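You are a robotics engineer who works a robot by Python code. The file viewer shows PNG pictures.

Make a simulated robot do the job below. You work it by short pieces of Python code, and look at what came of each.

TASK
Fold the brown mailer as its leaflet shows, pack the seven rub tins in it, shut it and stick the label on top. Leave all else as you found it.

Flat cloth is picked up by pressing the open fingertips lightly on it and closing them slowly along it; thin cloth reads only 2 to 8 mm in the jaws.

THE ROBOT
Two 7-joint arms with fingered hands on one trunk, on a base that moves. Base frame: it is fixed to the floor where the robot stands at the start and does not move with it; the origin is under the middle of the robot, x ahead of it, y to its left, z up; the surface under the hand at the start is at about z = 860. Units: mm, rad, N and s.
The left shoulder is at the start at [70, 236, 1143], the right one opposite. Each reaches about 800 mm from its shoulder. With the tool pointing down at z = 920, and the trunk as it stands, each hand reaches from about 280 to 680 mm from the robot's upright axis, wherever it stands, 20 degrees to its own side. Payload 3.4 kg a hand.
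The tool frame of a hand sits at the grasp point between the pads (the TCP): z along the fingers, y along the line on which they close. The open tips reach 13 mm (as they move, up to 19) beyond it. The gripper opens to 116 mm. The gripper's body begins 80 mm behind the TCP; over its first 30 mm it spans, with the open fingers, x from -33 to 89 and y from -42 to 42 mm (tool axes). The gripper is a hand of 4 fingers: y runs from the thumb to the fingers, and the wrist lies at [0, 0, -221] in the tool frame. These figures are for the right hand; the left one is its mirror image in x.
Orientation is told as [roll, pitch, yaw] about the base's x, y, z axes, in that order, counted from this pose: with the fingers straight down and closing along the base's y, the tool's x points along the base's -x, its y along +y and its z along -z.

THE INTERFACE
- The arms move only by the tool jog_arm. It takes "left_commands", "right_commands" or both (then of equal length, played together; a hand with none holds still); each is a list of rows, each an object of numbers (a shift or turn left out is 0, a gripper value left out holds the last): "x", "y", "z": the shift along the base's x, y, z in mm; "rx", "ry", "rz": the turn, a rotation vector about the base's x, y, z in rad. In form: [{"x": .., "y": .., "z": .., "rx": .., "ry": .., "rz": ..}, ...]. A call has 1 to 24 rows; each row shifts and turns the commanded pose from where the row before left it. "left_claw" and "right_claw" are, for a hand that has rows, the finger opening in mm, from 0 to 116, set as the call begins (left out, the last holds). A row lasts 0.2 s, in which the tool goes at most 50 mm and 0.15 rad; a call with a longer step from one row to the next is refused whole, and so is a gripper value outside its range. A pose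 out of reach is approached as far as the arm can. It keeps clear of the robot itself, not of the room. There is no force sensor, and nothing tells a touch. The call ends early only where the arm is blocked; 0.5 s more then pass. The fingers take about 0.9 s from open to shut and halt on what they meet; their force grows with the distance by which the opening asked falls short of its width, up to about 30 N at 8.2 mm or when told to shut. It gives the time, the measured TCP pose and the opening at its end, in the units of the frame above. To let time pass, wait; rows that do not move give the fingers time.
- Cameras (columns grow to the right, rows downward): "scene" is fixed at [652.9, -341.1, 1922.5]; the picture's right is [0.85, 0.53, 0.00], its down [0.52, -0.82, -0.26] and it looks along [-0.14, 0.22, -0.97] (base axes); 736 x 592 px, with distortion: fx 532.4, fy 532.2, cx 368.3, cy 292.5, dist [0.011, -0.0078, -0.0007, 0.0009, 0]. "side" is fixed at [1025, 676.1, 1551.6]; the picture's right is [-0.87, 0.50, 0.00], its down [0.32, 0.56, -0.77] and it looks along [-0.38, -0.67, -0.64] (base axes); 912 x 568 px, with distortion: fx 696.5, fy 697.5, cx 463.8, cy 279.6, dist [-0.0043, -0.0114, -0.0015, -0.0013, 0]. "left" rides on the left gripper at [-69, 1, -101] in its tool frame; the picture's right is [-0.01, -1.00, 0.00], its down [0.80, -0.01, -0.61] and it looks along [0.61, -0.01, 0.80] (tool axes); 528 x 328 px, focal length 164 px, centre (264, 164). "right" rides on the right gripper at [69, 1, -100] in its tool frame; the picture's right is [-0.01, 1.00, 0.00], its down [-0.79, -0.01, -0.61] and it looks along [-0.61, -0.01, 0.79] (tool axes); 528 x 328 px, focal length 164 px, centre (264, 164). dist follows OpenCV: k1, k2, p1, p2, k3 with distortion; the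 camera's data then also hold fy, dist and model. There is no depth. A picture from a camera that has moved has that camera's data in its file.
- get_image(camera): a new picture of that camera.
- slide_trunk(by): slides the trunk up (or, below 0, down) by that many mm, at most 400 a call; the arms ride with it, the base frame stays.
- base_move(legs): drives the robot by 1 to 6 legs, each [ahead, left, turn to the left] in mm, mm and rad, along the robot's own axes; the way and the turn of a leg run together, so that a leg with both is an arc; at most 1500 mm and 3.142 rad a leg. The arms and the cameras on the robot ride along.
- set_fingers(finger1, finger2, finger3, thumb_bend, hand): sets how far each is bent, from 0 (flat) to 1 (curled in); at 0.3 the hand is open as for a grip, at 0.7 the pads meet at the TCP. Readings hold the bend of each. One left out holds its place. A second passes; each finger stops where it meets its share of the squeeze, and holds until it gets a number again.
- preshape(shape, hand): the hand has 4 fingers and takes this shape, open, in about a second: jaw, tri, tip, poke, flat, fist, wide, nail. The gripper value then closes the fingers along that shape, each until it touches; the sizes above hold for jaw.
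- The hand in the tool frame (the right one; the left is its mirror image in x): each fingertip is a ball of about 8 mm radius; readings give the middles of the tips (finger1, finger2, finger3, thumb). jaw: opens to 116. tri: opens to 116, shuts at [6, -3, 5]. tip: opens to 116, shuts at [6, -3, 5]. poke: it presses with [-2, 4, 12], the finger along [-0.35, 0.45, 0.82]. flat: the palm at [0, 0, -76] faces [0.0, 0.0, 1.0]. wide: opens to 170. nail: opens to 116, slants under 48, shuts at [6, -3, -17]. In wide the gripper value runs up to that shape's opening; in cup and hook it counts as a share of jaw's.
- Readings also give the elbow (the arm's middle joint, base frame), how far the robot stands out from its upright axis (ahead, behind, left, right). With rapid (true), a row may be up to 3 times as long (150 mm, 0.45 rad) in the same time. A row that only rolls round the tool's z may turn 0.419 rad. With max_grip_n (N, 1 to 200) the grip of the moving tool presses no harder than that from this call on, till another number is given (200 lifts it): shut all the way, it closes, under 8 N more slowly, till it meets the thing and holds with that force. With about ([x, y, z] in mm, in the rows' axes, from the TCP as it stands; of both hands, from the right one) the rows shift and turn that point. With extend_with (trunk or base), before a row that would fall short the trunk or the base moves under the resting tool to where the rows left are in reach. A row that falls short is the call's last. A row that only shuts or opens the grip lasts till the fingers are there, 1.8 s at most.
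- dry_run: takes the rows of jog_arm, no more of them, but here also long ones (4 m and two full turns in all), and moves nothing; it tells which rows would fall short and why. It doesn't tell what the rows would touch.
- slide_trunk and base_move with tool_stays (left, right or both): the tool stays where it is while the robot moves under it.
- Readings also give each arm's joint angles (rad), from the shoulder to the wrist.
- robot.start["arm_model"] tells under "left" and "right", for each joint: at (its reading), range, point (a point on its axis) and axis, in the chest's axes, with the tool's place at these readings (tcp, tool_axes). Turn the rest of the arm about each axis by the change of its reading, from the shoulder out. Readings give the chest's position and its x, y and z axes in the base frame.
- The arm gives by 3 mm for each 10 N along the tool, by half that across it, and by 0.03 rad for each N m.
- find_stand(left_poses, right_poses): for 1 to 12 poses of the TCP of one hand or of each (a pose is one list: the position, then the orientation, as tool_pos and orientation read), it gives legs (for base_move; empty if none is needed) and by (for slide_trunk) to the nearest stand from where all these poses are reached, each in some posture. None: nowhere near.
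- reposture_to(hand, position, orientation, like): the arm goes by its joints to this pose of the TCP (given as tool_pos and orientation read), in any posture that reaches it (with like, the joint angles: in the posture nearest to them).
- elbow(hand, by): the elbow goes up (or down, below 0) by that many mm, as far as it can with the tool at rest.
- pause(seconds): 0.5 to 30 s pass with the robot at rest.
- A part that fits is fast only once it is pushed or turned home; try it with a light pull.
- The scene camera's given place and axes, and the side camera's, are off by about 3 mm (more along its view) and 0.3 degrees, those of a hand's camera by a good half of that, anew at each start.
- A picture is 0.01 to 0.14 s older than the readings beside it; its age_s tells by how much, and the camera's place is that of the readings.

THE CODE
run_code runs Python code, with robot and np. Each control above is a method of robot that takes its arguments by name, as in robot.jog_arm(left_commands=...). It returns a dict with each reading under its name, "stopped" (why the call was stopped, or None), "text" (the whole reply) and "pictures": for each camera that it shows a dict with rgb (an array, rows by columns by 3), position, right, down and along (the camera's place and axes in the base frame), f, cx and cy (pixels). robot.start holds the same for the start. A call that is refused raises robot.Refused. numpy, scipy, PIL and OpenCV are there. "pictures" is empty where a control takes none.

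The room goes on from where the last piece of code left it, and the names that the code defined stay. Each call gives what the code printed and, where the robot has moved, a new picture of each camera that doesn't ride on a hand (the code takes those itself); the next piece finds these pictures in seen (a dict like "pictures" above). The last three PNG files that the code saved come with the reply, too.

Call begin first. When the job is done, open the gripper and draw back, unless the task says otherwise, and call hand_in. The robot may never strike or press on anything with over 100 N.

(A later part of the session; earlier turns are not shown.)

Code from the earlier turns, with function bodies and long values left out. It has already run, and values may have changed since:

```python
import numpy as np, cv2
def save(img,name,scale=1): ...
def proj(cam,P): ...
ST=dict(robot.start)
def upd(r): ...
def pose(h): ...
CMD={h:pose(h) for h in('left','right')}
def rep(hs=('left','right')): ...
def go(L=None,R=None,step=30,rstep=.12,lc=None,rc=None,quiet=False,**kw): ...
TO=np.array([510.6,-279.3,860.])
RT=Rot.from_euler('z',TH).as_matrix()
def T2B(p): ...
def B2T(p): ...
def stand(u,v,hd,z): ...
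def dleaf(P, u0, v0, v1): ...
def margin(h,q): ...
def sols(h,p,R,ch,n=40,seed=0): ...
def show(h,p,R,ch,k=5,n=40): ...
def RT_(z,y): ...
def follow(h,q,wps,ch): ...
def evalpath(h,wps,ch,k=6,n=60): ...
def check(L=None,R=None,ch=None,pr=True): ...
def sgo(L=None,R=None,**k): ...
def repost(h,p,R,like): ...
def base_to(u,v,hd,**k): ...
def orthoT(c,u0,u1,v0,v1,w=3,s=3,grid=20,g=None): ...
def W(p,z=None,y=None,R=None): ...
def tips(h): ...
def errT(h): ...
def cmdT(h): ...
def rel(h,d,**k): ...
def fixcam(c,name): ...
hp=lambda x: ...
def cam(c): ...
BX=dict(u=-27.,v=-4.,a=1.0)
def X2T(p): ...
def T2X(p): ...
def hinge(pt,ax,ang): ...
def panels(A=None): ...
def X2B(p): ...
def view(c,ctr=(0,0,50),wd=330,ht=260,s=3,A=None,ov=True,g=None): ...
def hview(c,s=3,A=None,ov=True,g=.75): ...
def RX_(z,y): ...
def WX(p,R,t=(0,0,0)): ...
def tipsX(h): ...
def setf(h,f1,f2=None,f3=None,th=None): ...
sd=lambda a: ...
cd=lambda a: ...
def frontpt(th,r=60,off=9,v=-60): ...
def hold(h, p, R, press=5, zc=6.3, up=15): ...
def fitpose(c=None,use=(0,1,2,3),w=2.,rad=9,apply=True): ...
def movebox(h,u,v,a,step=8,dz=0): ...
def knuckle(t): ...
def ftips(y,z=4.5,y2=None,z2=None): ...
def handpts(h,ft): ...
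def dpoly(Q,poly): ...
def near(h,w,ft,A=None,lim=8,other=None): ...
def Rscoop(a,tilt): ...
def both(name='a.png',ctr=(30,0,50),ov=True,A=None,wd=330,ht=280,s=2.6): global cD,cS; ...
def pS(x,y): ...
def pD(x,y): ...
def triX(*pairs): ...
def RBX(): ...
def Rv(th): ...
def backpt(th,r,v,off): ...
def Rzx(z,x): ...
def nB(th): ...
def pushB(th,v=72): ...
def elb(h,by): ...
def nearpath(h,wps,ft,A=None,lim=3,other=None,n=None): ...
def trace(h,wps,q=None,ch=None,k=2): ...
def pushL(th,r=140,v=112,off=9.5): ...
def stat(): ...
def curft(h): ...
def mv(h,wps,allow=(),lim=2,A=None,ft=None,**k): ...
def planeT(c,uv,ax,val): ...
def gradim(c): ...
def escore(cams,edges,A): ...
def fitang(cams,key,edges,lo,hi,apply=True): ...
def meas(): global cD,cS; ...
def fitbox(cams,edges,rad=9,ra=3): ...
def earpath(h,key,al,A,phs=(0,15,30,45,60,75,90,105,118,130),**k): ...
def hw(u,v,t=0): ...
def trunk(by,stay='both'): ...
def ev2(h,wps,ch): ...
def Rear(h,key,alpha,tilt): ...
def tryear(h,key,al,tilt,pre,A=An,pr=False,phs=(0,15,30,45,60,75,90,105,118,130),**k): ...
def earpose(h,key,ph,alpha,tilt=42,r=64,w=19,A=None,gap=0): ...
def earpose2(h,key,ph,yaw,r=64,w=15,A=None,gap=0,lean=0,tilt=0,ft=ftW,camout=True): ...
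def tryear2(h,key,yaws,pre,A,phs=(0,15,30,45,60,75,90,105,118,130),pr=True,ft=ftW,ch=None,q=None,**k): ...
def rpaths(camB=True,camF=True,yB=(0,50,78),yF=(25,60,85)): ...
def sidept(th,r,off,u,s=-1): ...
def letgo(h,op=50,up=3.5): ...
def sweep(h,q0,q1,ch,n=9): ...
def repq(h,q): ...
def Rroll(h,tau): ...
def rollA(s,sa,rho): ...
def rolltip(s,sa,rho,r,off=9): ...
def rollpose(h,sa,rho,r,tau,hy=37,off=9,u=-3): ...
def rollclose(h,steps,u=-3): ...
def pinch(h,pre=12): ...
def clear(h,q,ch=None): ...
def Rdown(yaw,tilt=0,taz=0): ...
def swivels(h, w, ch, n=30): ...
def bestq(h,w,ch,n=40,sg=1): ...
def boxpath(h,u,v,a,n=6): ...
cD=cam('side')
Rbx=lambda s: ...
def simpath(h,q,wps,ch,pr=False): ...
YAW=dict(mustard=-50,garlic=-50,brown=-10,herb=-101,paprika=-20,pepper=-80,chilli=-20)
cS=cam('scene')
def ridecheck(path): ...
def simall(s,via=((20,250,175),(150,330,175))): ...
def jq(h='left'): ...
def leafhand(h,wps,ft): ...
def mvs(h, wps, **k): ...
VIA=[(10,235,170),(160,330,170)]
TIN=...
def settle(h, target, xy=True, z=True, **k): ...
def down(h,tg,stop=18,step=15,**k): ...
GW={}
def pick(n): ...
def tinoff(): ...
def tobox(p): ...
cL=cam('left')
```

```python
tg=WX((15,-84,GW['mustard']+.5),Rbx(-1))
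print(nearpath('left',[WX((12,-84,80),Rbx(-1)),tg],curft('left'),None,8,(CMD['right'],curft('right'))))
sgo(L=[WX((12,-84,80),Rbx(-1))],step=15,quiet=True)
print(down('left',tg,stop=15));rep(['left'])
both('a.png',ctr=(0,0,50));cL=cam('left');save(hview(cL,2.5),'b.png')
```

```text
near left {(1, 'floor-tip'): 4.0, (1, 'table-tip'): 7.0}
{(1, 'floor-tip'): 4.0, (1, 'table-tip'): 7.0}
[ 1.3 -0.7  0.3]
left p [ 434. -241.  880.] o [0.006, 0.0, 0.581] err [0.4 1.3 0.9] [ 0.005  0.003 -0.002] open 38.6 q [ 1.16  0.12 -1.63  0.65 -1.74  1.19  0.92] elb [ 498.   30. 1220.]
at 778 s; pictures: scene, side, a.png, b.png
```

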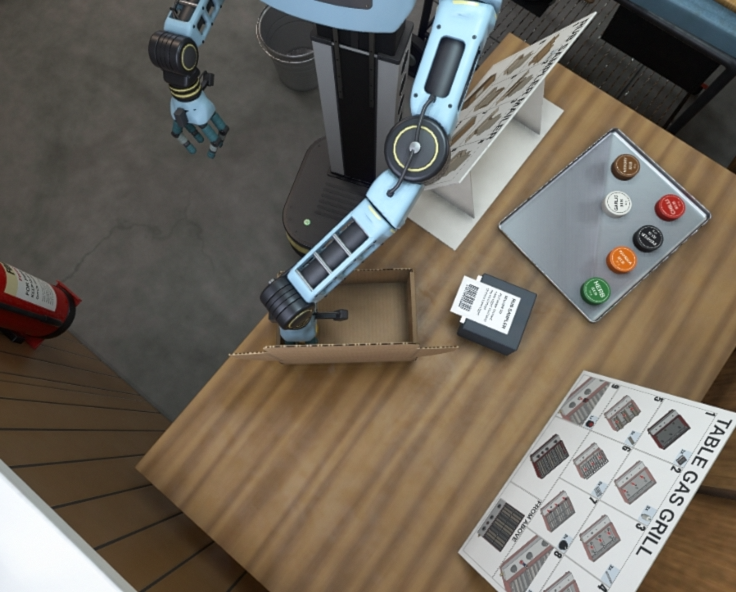

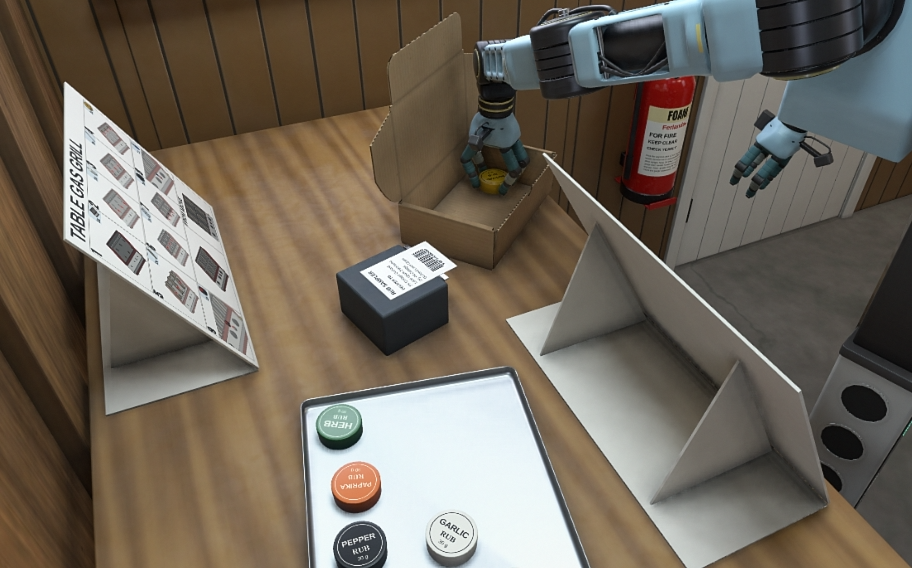

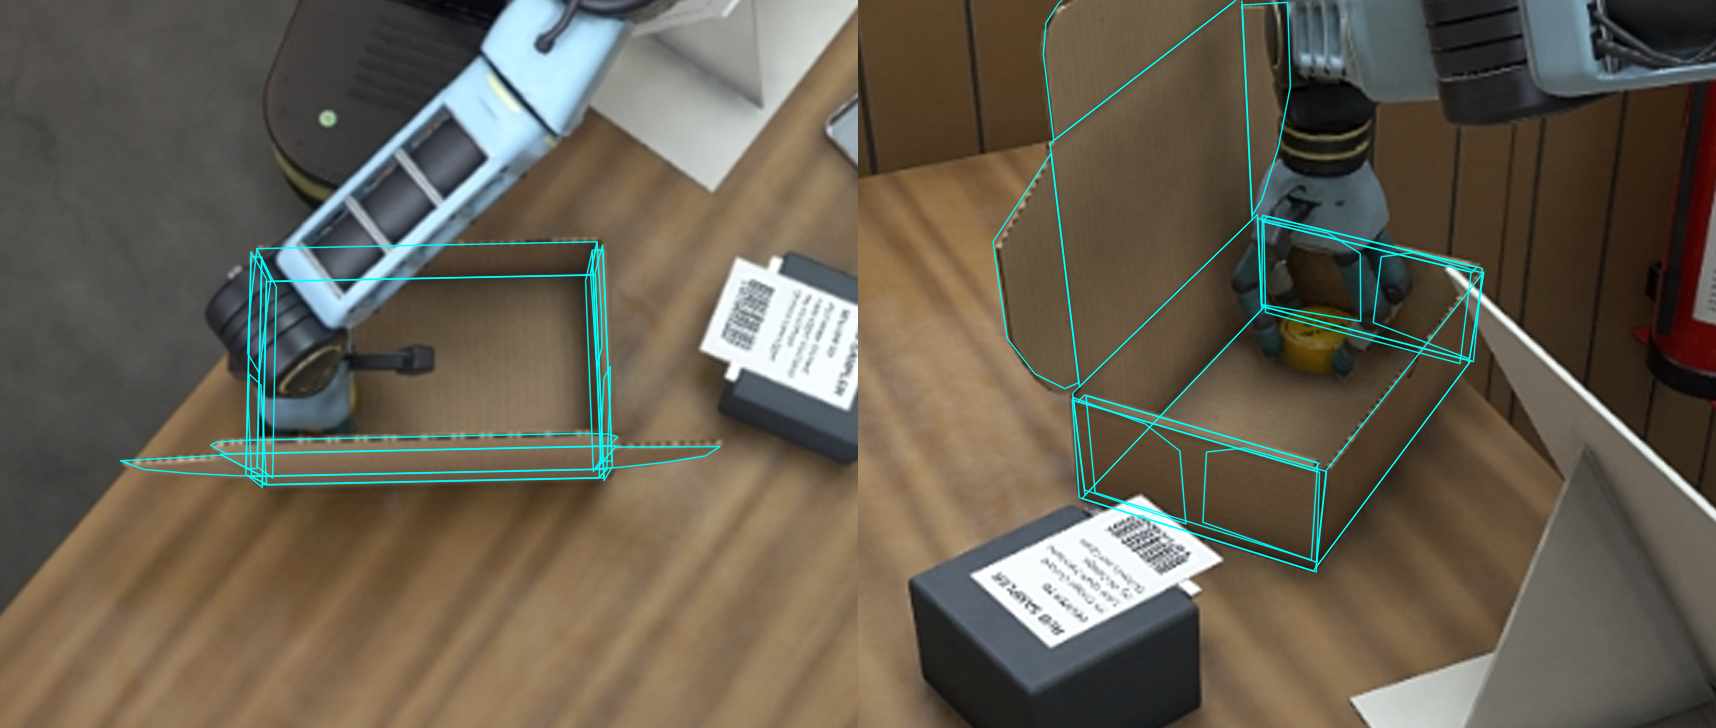

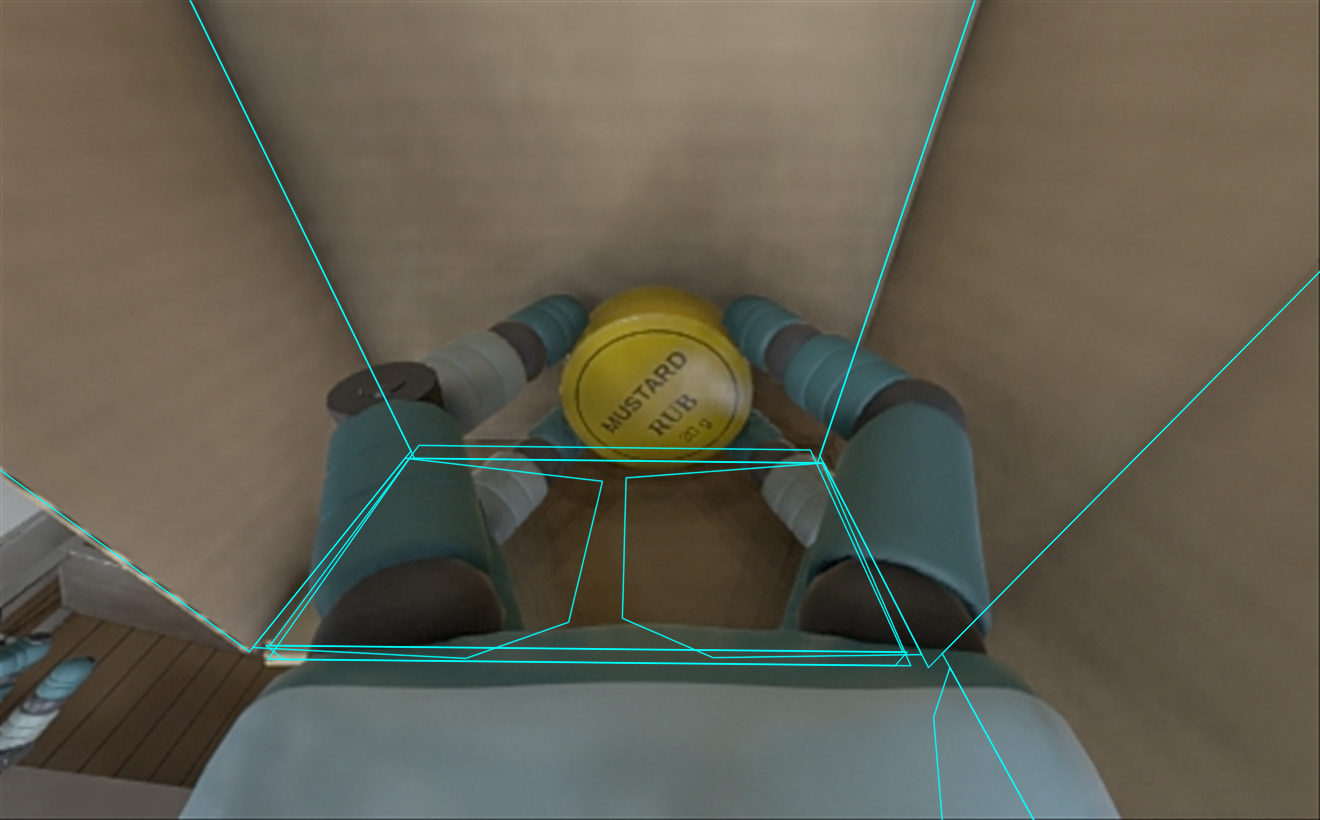

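```python
def release(op=50):
    go(L=[(None,None)]*2,lc=op,quiet=True);upd(robot.pause(seconds=.5))
    sgo(L=[(CMD['left'][0]+[0,0,10],None)],step=5,quiet=True)
    sgo(L=[(CMD['left'][0]+[0,0,24],None)],step=12,quiet=True)
    print('open',ST['left_opening'],np.round(tipsX('left'),1).tolist())
release()
both('a.png',ctr=(0,0,50));cL=cam('left');save(hview(cL,2.5),'b.png')
```

```text
open 49.8 [[-18.0, -66.5, 49.4], [-17.7, -103.7, 48.9], [47.3, -104.1, 48.4], [47.4, -66.7, 48.6]]
at 781 s; pictures: scene, side, a.png, b.png
```

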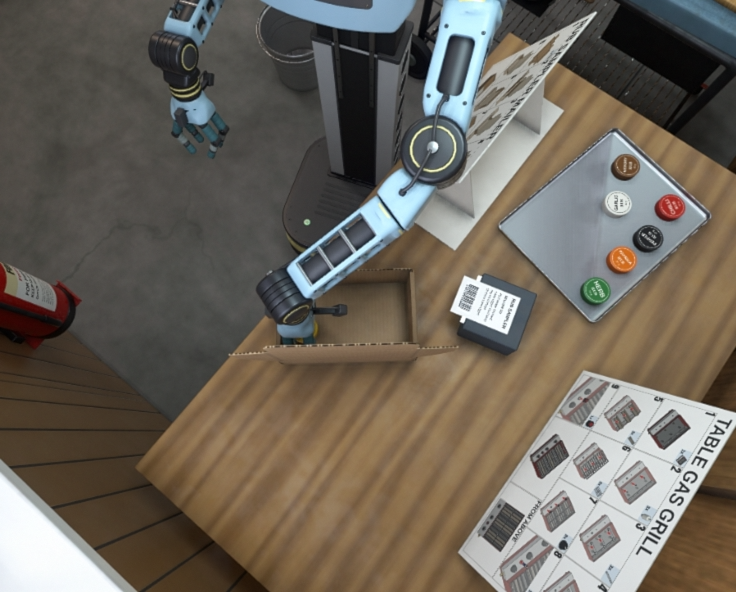

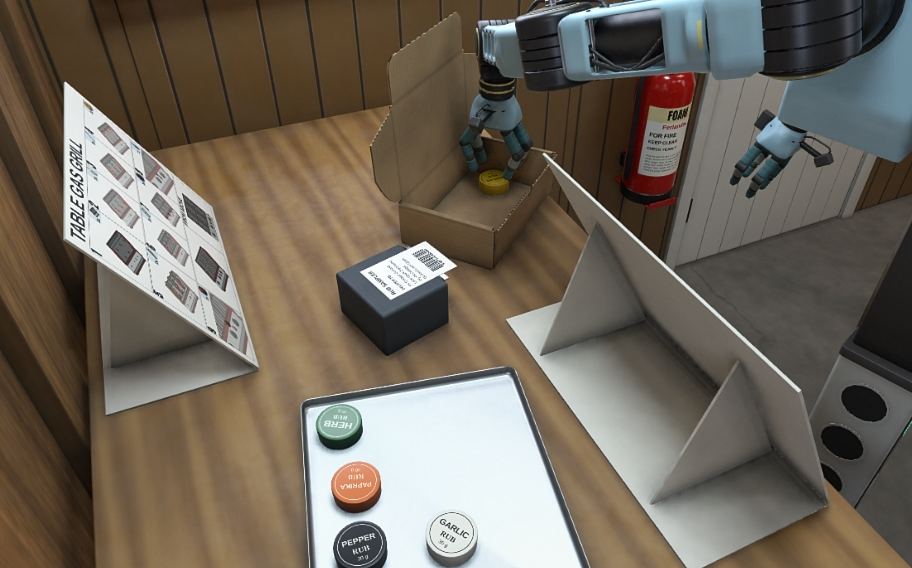

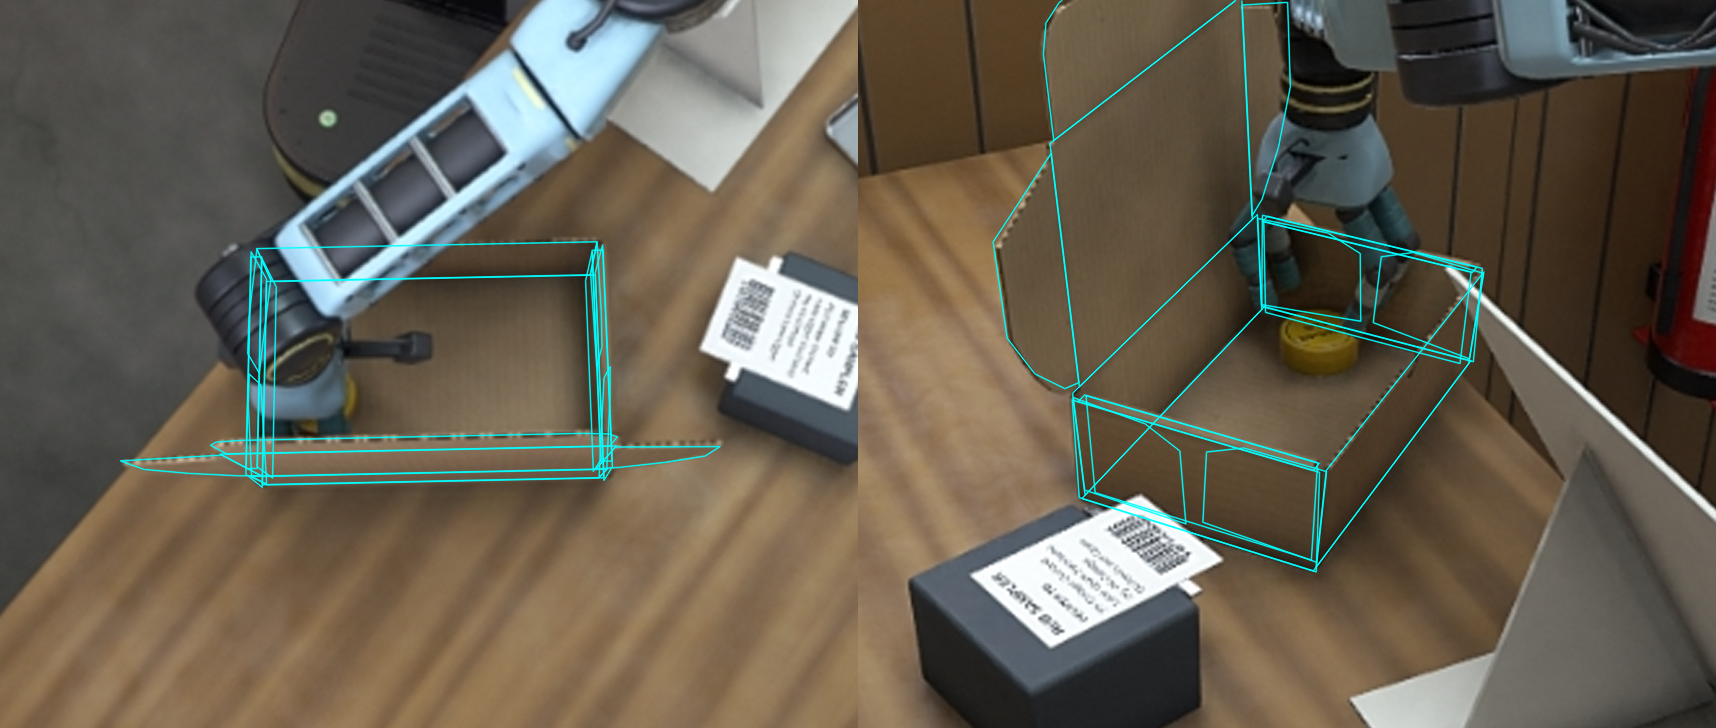

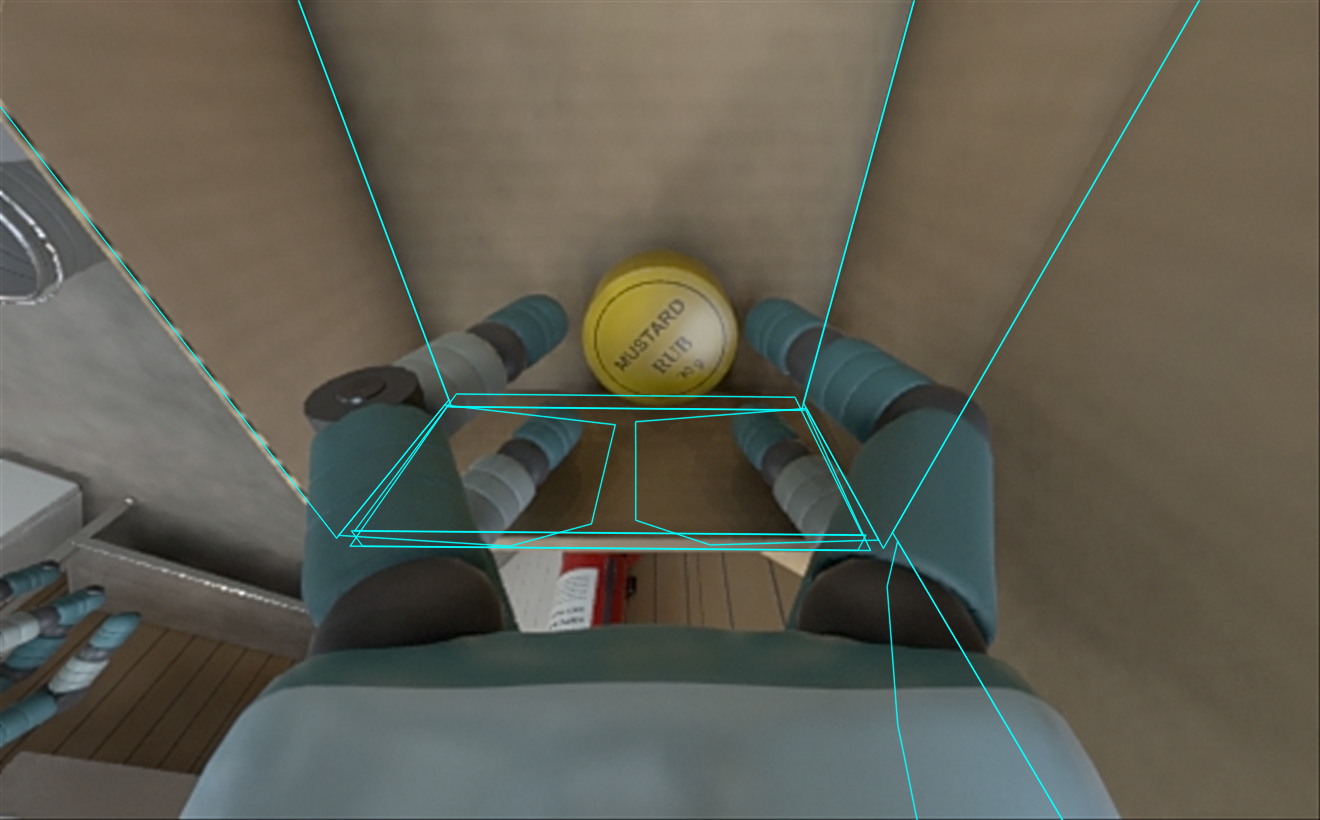

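```python
def nudge(v,u0=15,u1=48):
    R=Rbx(-1)
    go(L=[WX((u0-10,v,53),R)],lc=2,step=10,quiet=True);upd(robot.pause(seconds=.5))
    mv('left',[WX((u0-42,v,50),R)],step=15,quiet=True)
    e=pose('left')[0]-CMD['left'][0]
    p,_=WX((u0-42,v,23),R);mv('left',[(p-.8*e,R)],step=9,quiet=True)
    p,_=WX((u1-36,v,23),R);mv('left',[(p-.8*e,R)],step=7,quiet=True)
    print('pushed to',np.round(T2X(B2T(pose('left')[0])),1))
    mv('left',[WX((u1-42,v,25),R),WX((u1-46,v,60),R)],step=15,quiet=True)
nudge(-85)
both('a.png',ctr=(0,0,50));cL=cam('left');save(hview(cL,2.5),'b.png')
```

```text
pushed to [ 10.7 -85.2  22.6]
at 788 s; pictures: scene, side, a.png, b.png
```

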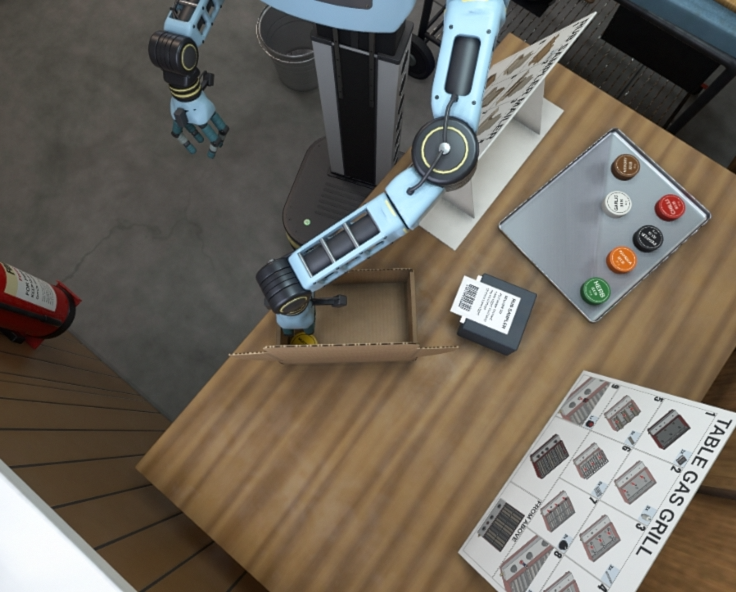

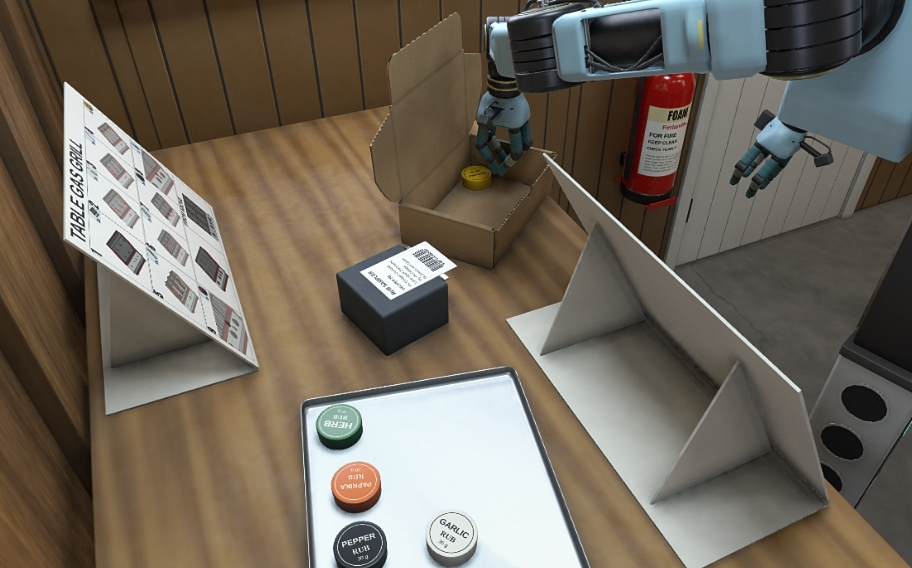

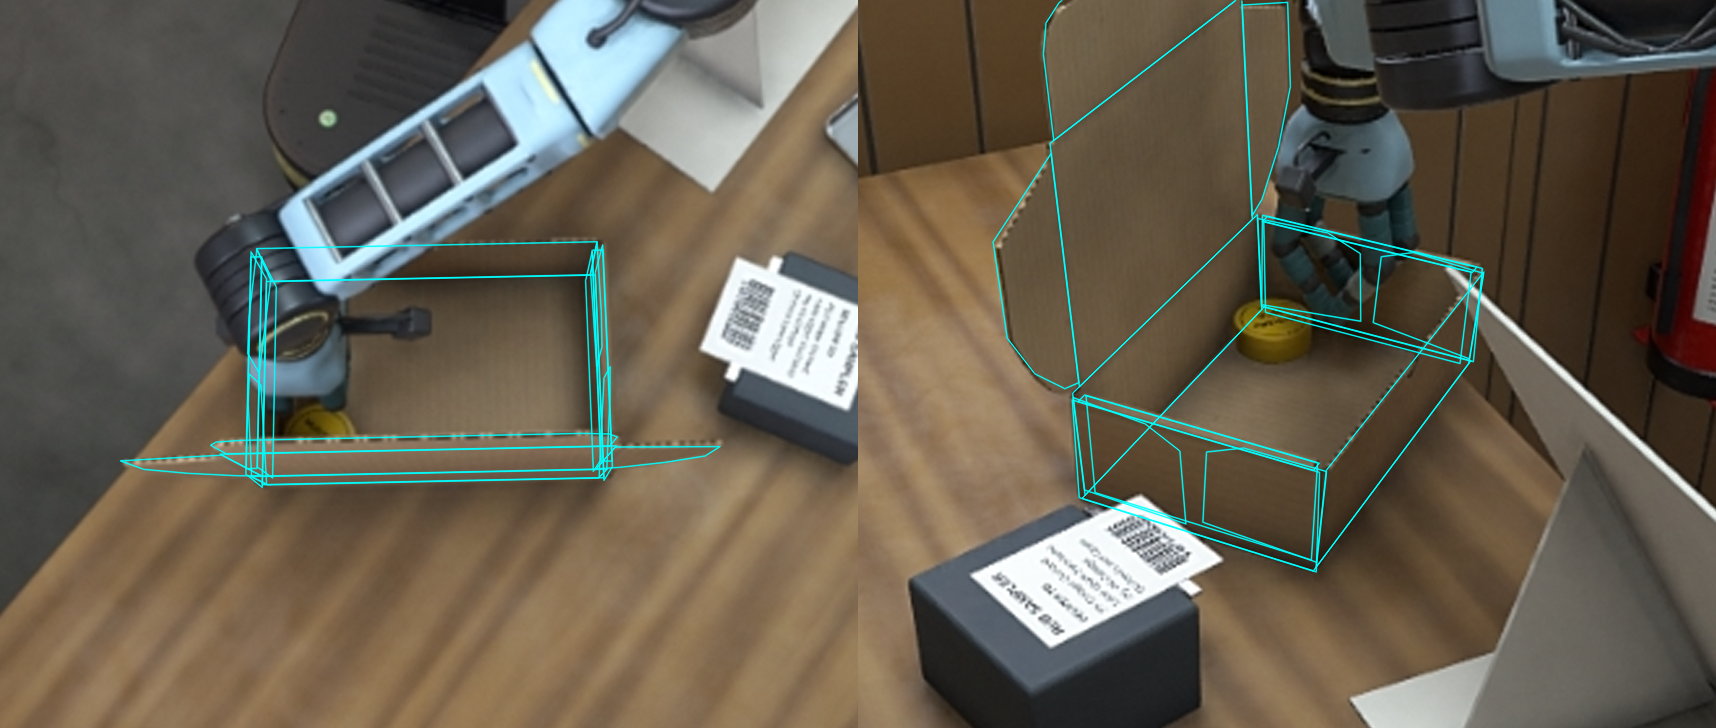

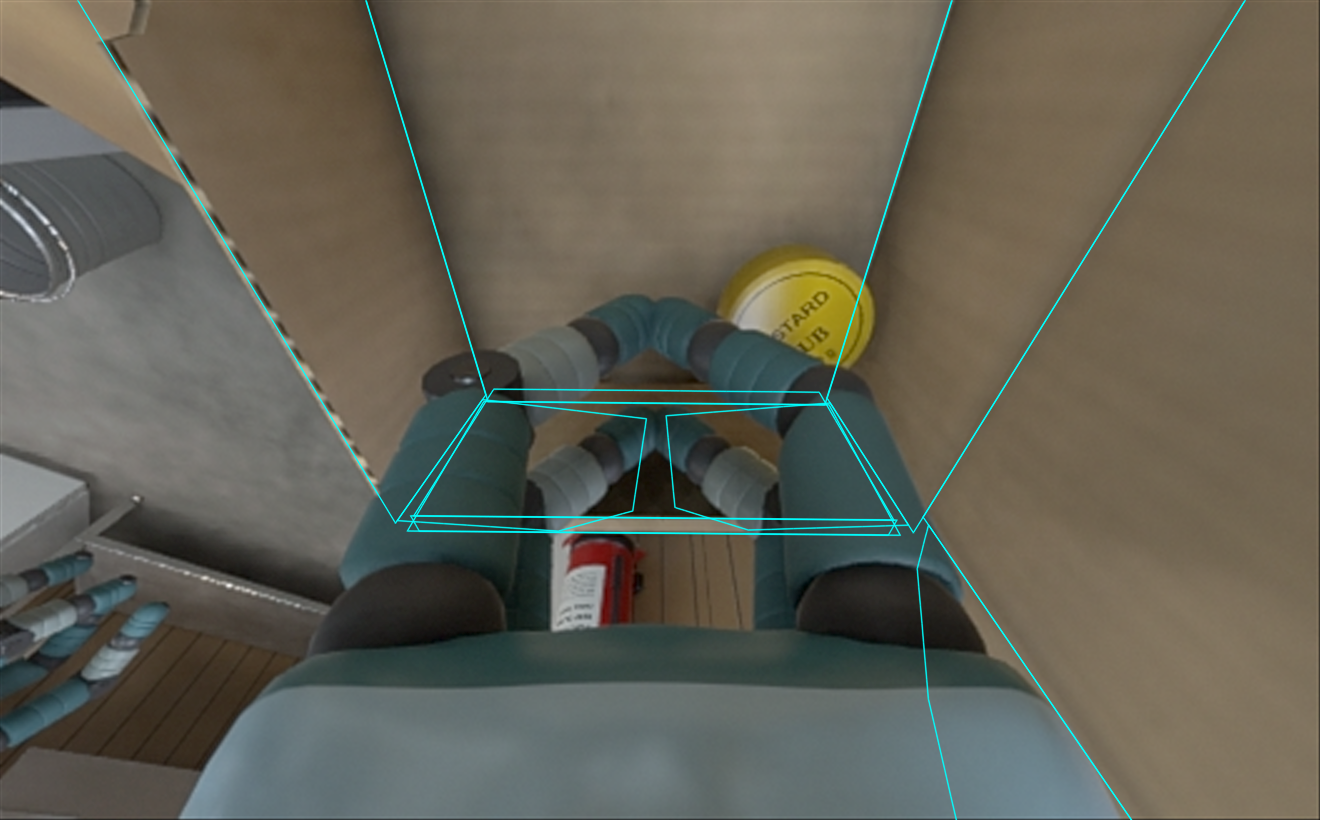

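```python
def circ(im,c,ctrT,s,r=27,col=(255,0,255)):
    a=np.linspace(0,2*np.pi,40);P=T2B(np.c_[ctrT[0]+r*np.cos(a),ctrT[1]+r*np.sin(a),np.full(40,ctrT[2])]);q=proj(c,P)*s
    cv2.polylines(im,[np.round(q*8).astype(np.int32)],True,col,1,cv2.LINE_AA,3)
def totin(n,op=64):
    p=T2X(B2T(CMD['left'][0]))
    mvs('left',[WX((min(p[0],2),p[1],120),Rbx(-1))],step=25)
    go(L=[(None,None)],lc=op,quiet=True)
    mvs('left',[W(v,R=Rbx(-1)) for v in VIA]+[W((*TIN[n],95),R=Rdown(YAW[n]+180))],step=40)
    sgo(L=[W((*TIN[n],60),R=Rdown(YAW[n]+180))],step=20,quiet=True);rep(['left'])
    c=cam('left');im=hview(c,2.5,ov=False)
    for k in TIN:
        if k not in GW: circ(im,c,(*TIN[k],25),2.5)
    save(im,'b.png')
totin('garlic')
```

```text
left p [843.  335.4 918.8] o [0.001, -0.002, 0.592] err [ 1.4  0.4 -1.2] [ 0.002 -0.001 -0.001] open 63.9 q [ 1.4   2.13 -2.15  1.55 -1.44  0.85 -0.3 ] elb [ 642.  457. 1337.]
Traceback (most recent call last):
  File "code167", line 14, in <module>
    totin('garlic')
    ~~~~~^^^^^^^^^^
  File "code167", line 12, in totin
    if k not in GW: circ(im,c,(*TIN[k],25),2.5)
                    ~~~~^^^^^^^^^^^^^^^^^^^^^^^
  File "code167", line 2, in circ
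    a=np.linspace(0,2*np.pi,40);P=T2B(np.c_[ctrT[0]+r*np.cos(a),ctrT[1]+r*np.sin(a),np.full(40,ctrT[2])]);q=proj(c,P)*s
                                  ~~~^^^^^^^^^^^^^^^^^^^^^^^^^^^^^^^^^^^^^^^^^^^^^^^^^^^^^^^^^^^^^^^^^^^^
  File "code10", line 4, in T2B
    def T2B(p): return TO+RT@np.asarray(p,float)
                          ~~^~~~~~~~~~~~~~~~~~~~
ValueError: matmul: Input operand 1 has a mismatch in its core dimension 0, with gufunc signature (n?,k),(k,m?)->(n?,m?) (size 40 is different from 3)
at 798 s; pictures: scene, side
```

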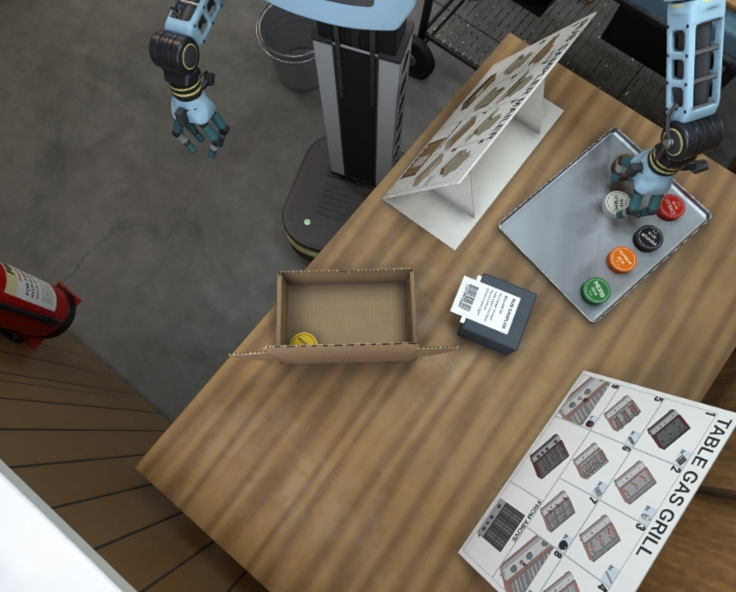

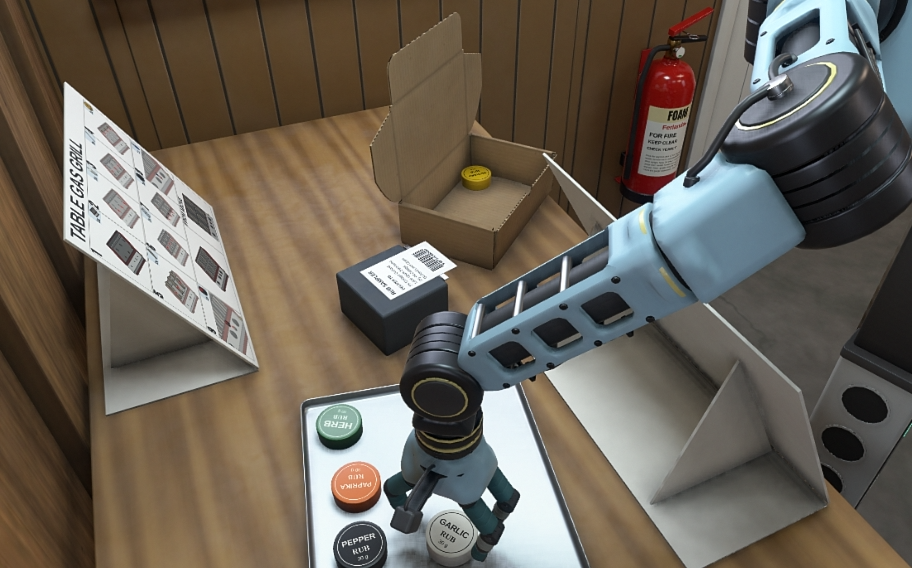

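```python
def circ(im,c,ctrT,s,r=27,col=(255,0,255)):
    a=np.linspace(0,2*np.pi,40);P=TO+np.c_[ctrT[0]+r*np.cos(a),ctrT[1]+r*np.sin(a),np.full(40,ctrT[2])]@RT.T;q=proj(c,P)*s
    if np.abs(q).max()<5000: cv2.polylines(im,[np.round(q*8).astype(np.int32)],True,col,1,cv2.LINE_AA,3)
c=cam('left');im=hview(c,2.5,ov=False)
for k in TIN:
    if k not in GW: circ(im,c,(*TIN[k],25),2.5)
save(im,'b.png')
```

```text
at 798 s; pictures: b.png
```

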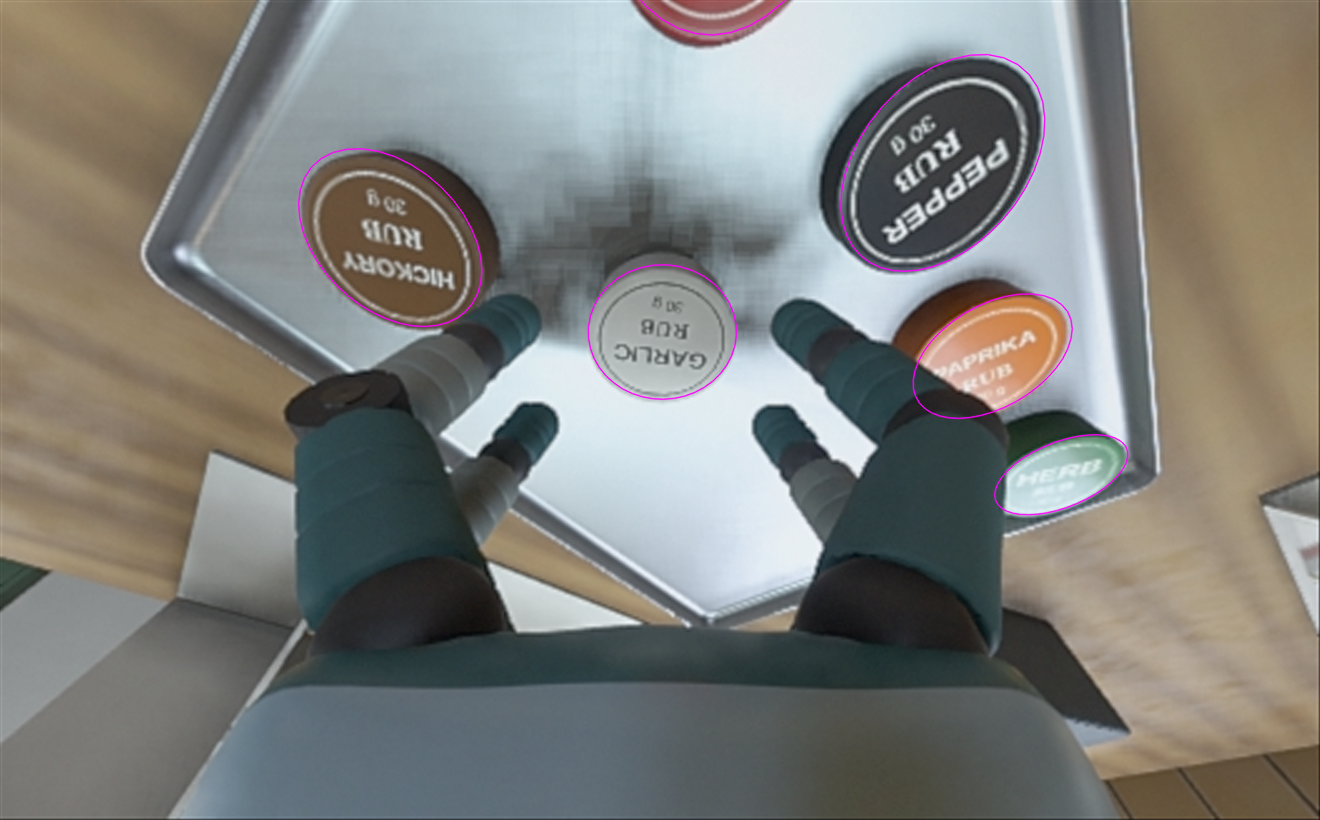

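```python
pick('garlic')
assert 35<ST['left_opening']<43
tobox((15,-28))
cL=cam('left');save(hview(cL,2.5),'b.png')
```

```text
at tin, err [-2.  -0.4 -1.6]
opening 38.7 [[26.0, 3.8], [28.0, 5.3], [-27.7, 4.1], [-25.4, 3.8]] w 18.0
lifted, opening 39.1
over box, opening 38.9 off [ 1.2 -0.4  0. ] 32.7
at 811 s; pictures: scene, side, b.png
```

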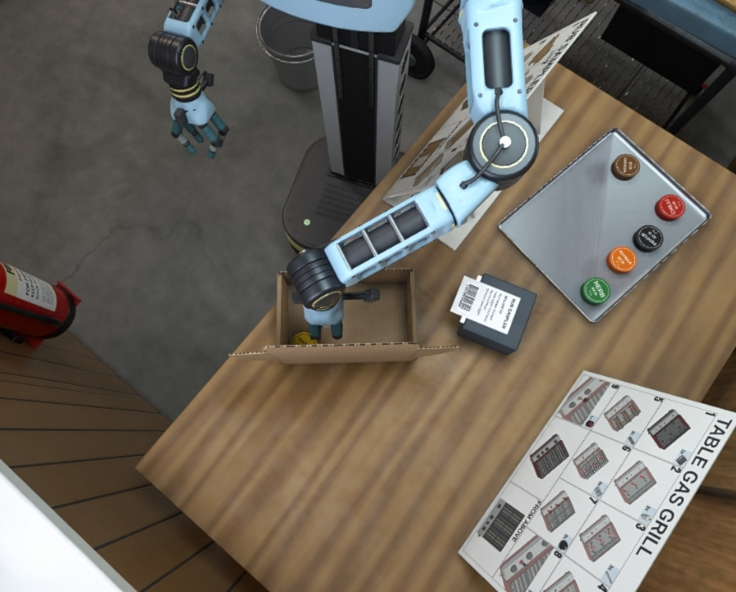

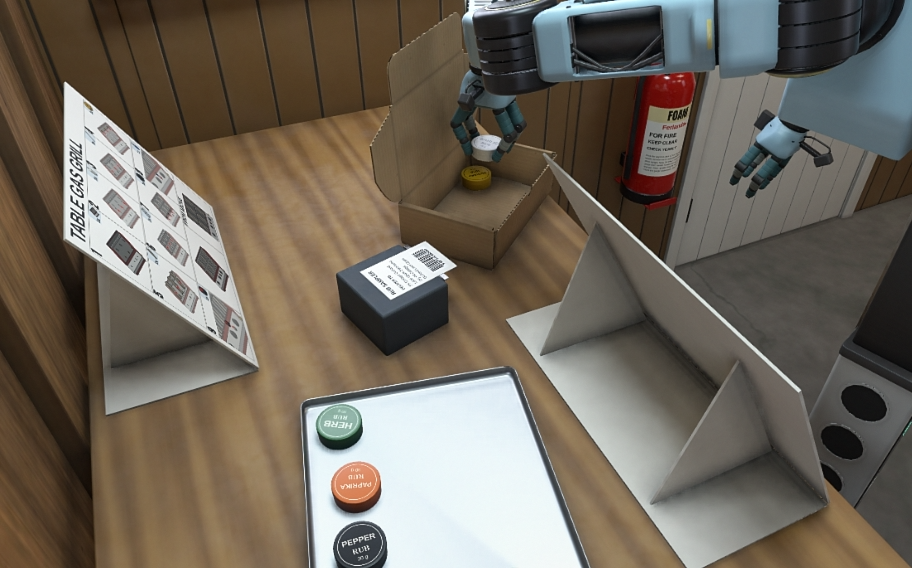

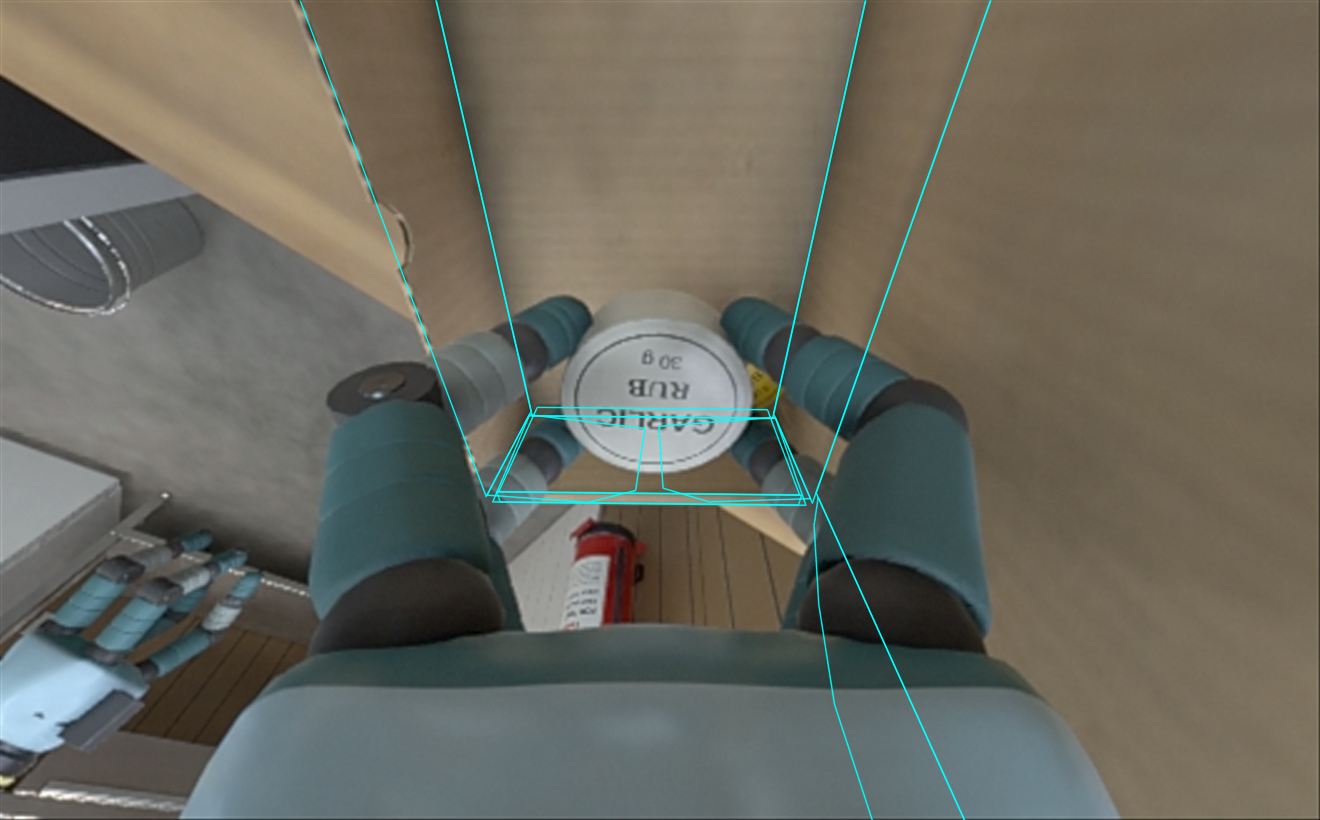

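```python
def place(n,u,v,op=50):
    R=Rbx(-1);off=tinoff()[0]
    tg=WX((u,v,max(GW[n],18.3)+.5),R,t=off)
    mv('left',[WX((u,v,80),R)],step=18,quiet=True)
    print('place err',down('left',tg,stop=24))
    release(op)
place('garlic',6,-27.5)
nudge(-28,u0=6,u1=48)
both('a.png',ctr=(0,0,50));cL=cam('left');save(hview(cL,2.5),'b.png')
```

```text
place err [-1.3 -0.8  0.5]
open 50.2 [[-26.7, -8.6, 48.6], [-28.4, -47.1, 49.5], [37.7, -47.9, 48.6], [38.4, -9.9, 48.5]]
Traceback (most recent call last):
  File "code170", line 8, in <module>
    nudge(-28,u0=6,u1=48)
    ~~~~~^^^^^^^^^^^^^^^^
  File "code166", line 6, in nudge
    p,_=WX((u0-42,v,23),R);mv('left',[(p-.8*e,R)],step=9,quiet=True)
                           ~~^^^^^^^^^^^^^^^^^^^^^^^^^^^^^^^^^^^^^^^
  File "code61", line 12, in mv
    if bad: raise RuntimeError('near: %s'%bad)
            ^^^^^^^^^^^^^^^^^^^^^^^^^^^^^^^^^^
RuntimeError: near: {(0, 'F-prox'): 1.0}
at 823 s; pictures: scene, side
```

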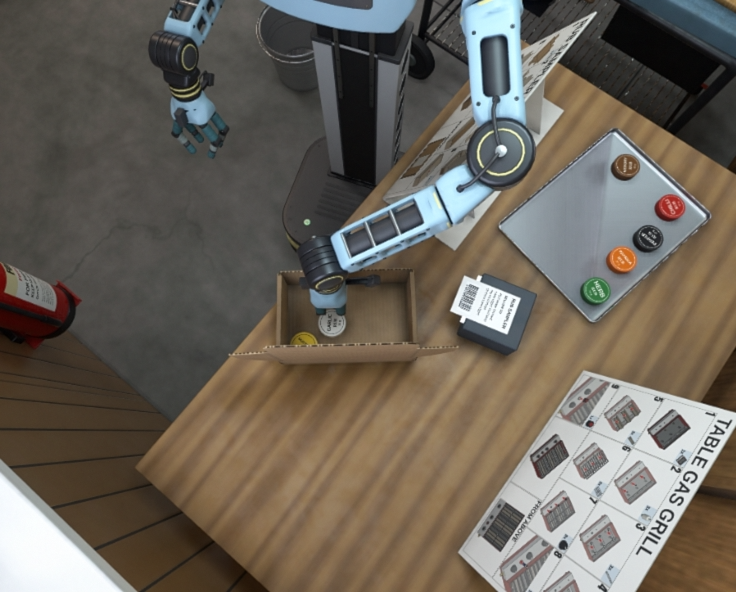

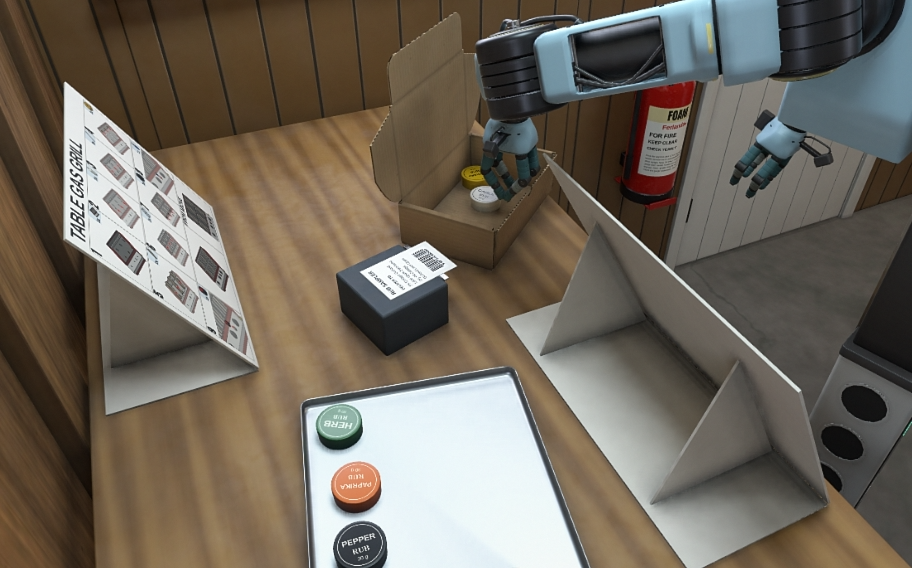

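```python
def circX(im,c,p,s,**k): circ(im,c,B2T(X2B((p[0],p[1],25))),s,**k)
cL=cam('left');im=hview(cL,2.5);circX(im,cL,(5,-28),2.5);circX(im,cL,(48,-85),2.5);save(im,'b.png')
print(np.round(T2X(B2T(pose('left')[0])),1), near('left',WX((-33,-28,23),Rbx(-1)),curft('left')))
```

```text
[-36.1 -27.   50.3] ['floor-tip1 8', 'F-prox1 3']
at 823 s; pictures: b.png
```

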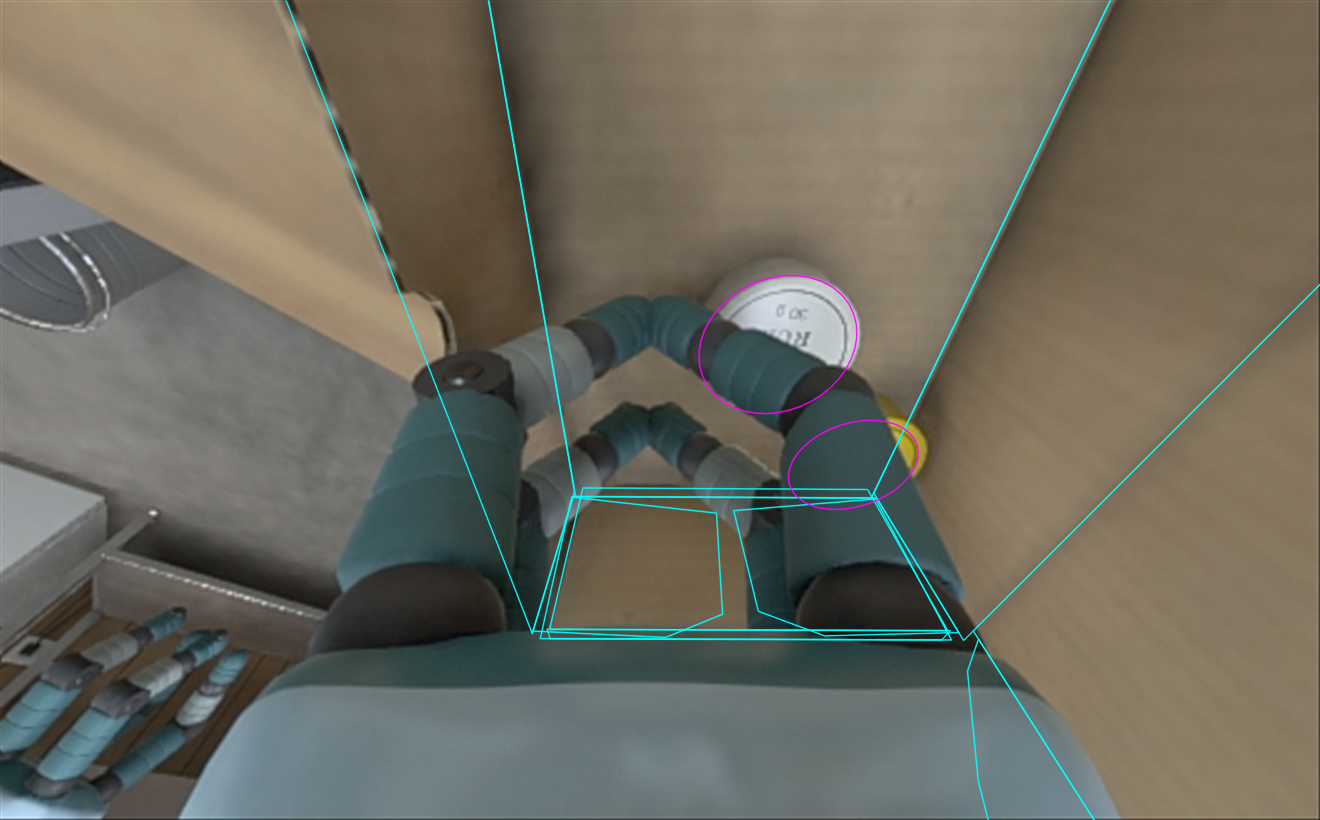

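```python
R=Rbx(-1);v=-28.5
mv('left',[WX((-33,v,36),R),WX((-30,v,25),R),WX((10,v,24),R)],step=7,quiet=True)
print('pushed to',np.round(T2X(B2T(pose('left')[0])),1))
mv('left',[WX((4,v,26),R),WX((0,v,60),R)],step=15,quiet=True)
both('a.png',ctr=(0,0,50));cL=cam('left');im=hview(cL,2.5);circX(im,cL,(50,-28),2.5);circX(im,cL,(51,-85),2.5);save(im,'b.png')
```

```text
pushed to [  8.5 -28.9  24.3]
at 827 s; pictures: scene, side, a.png, b.png
```

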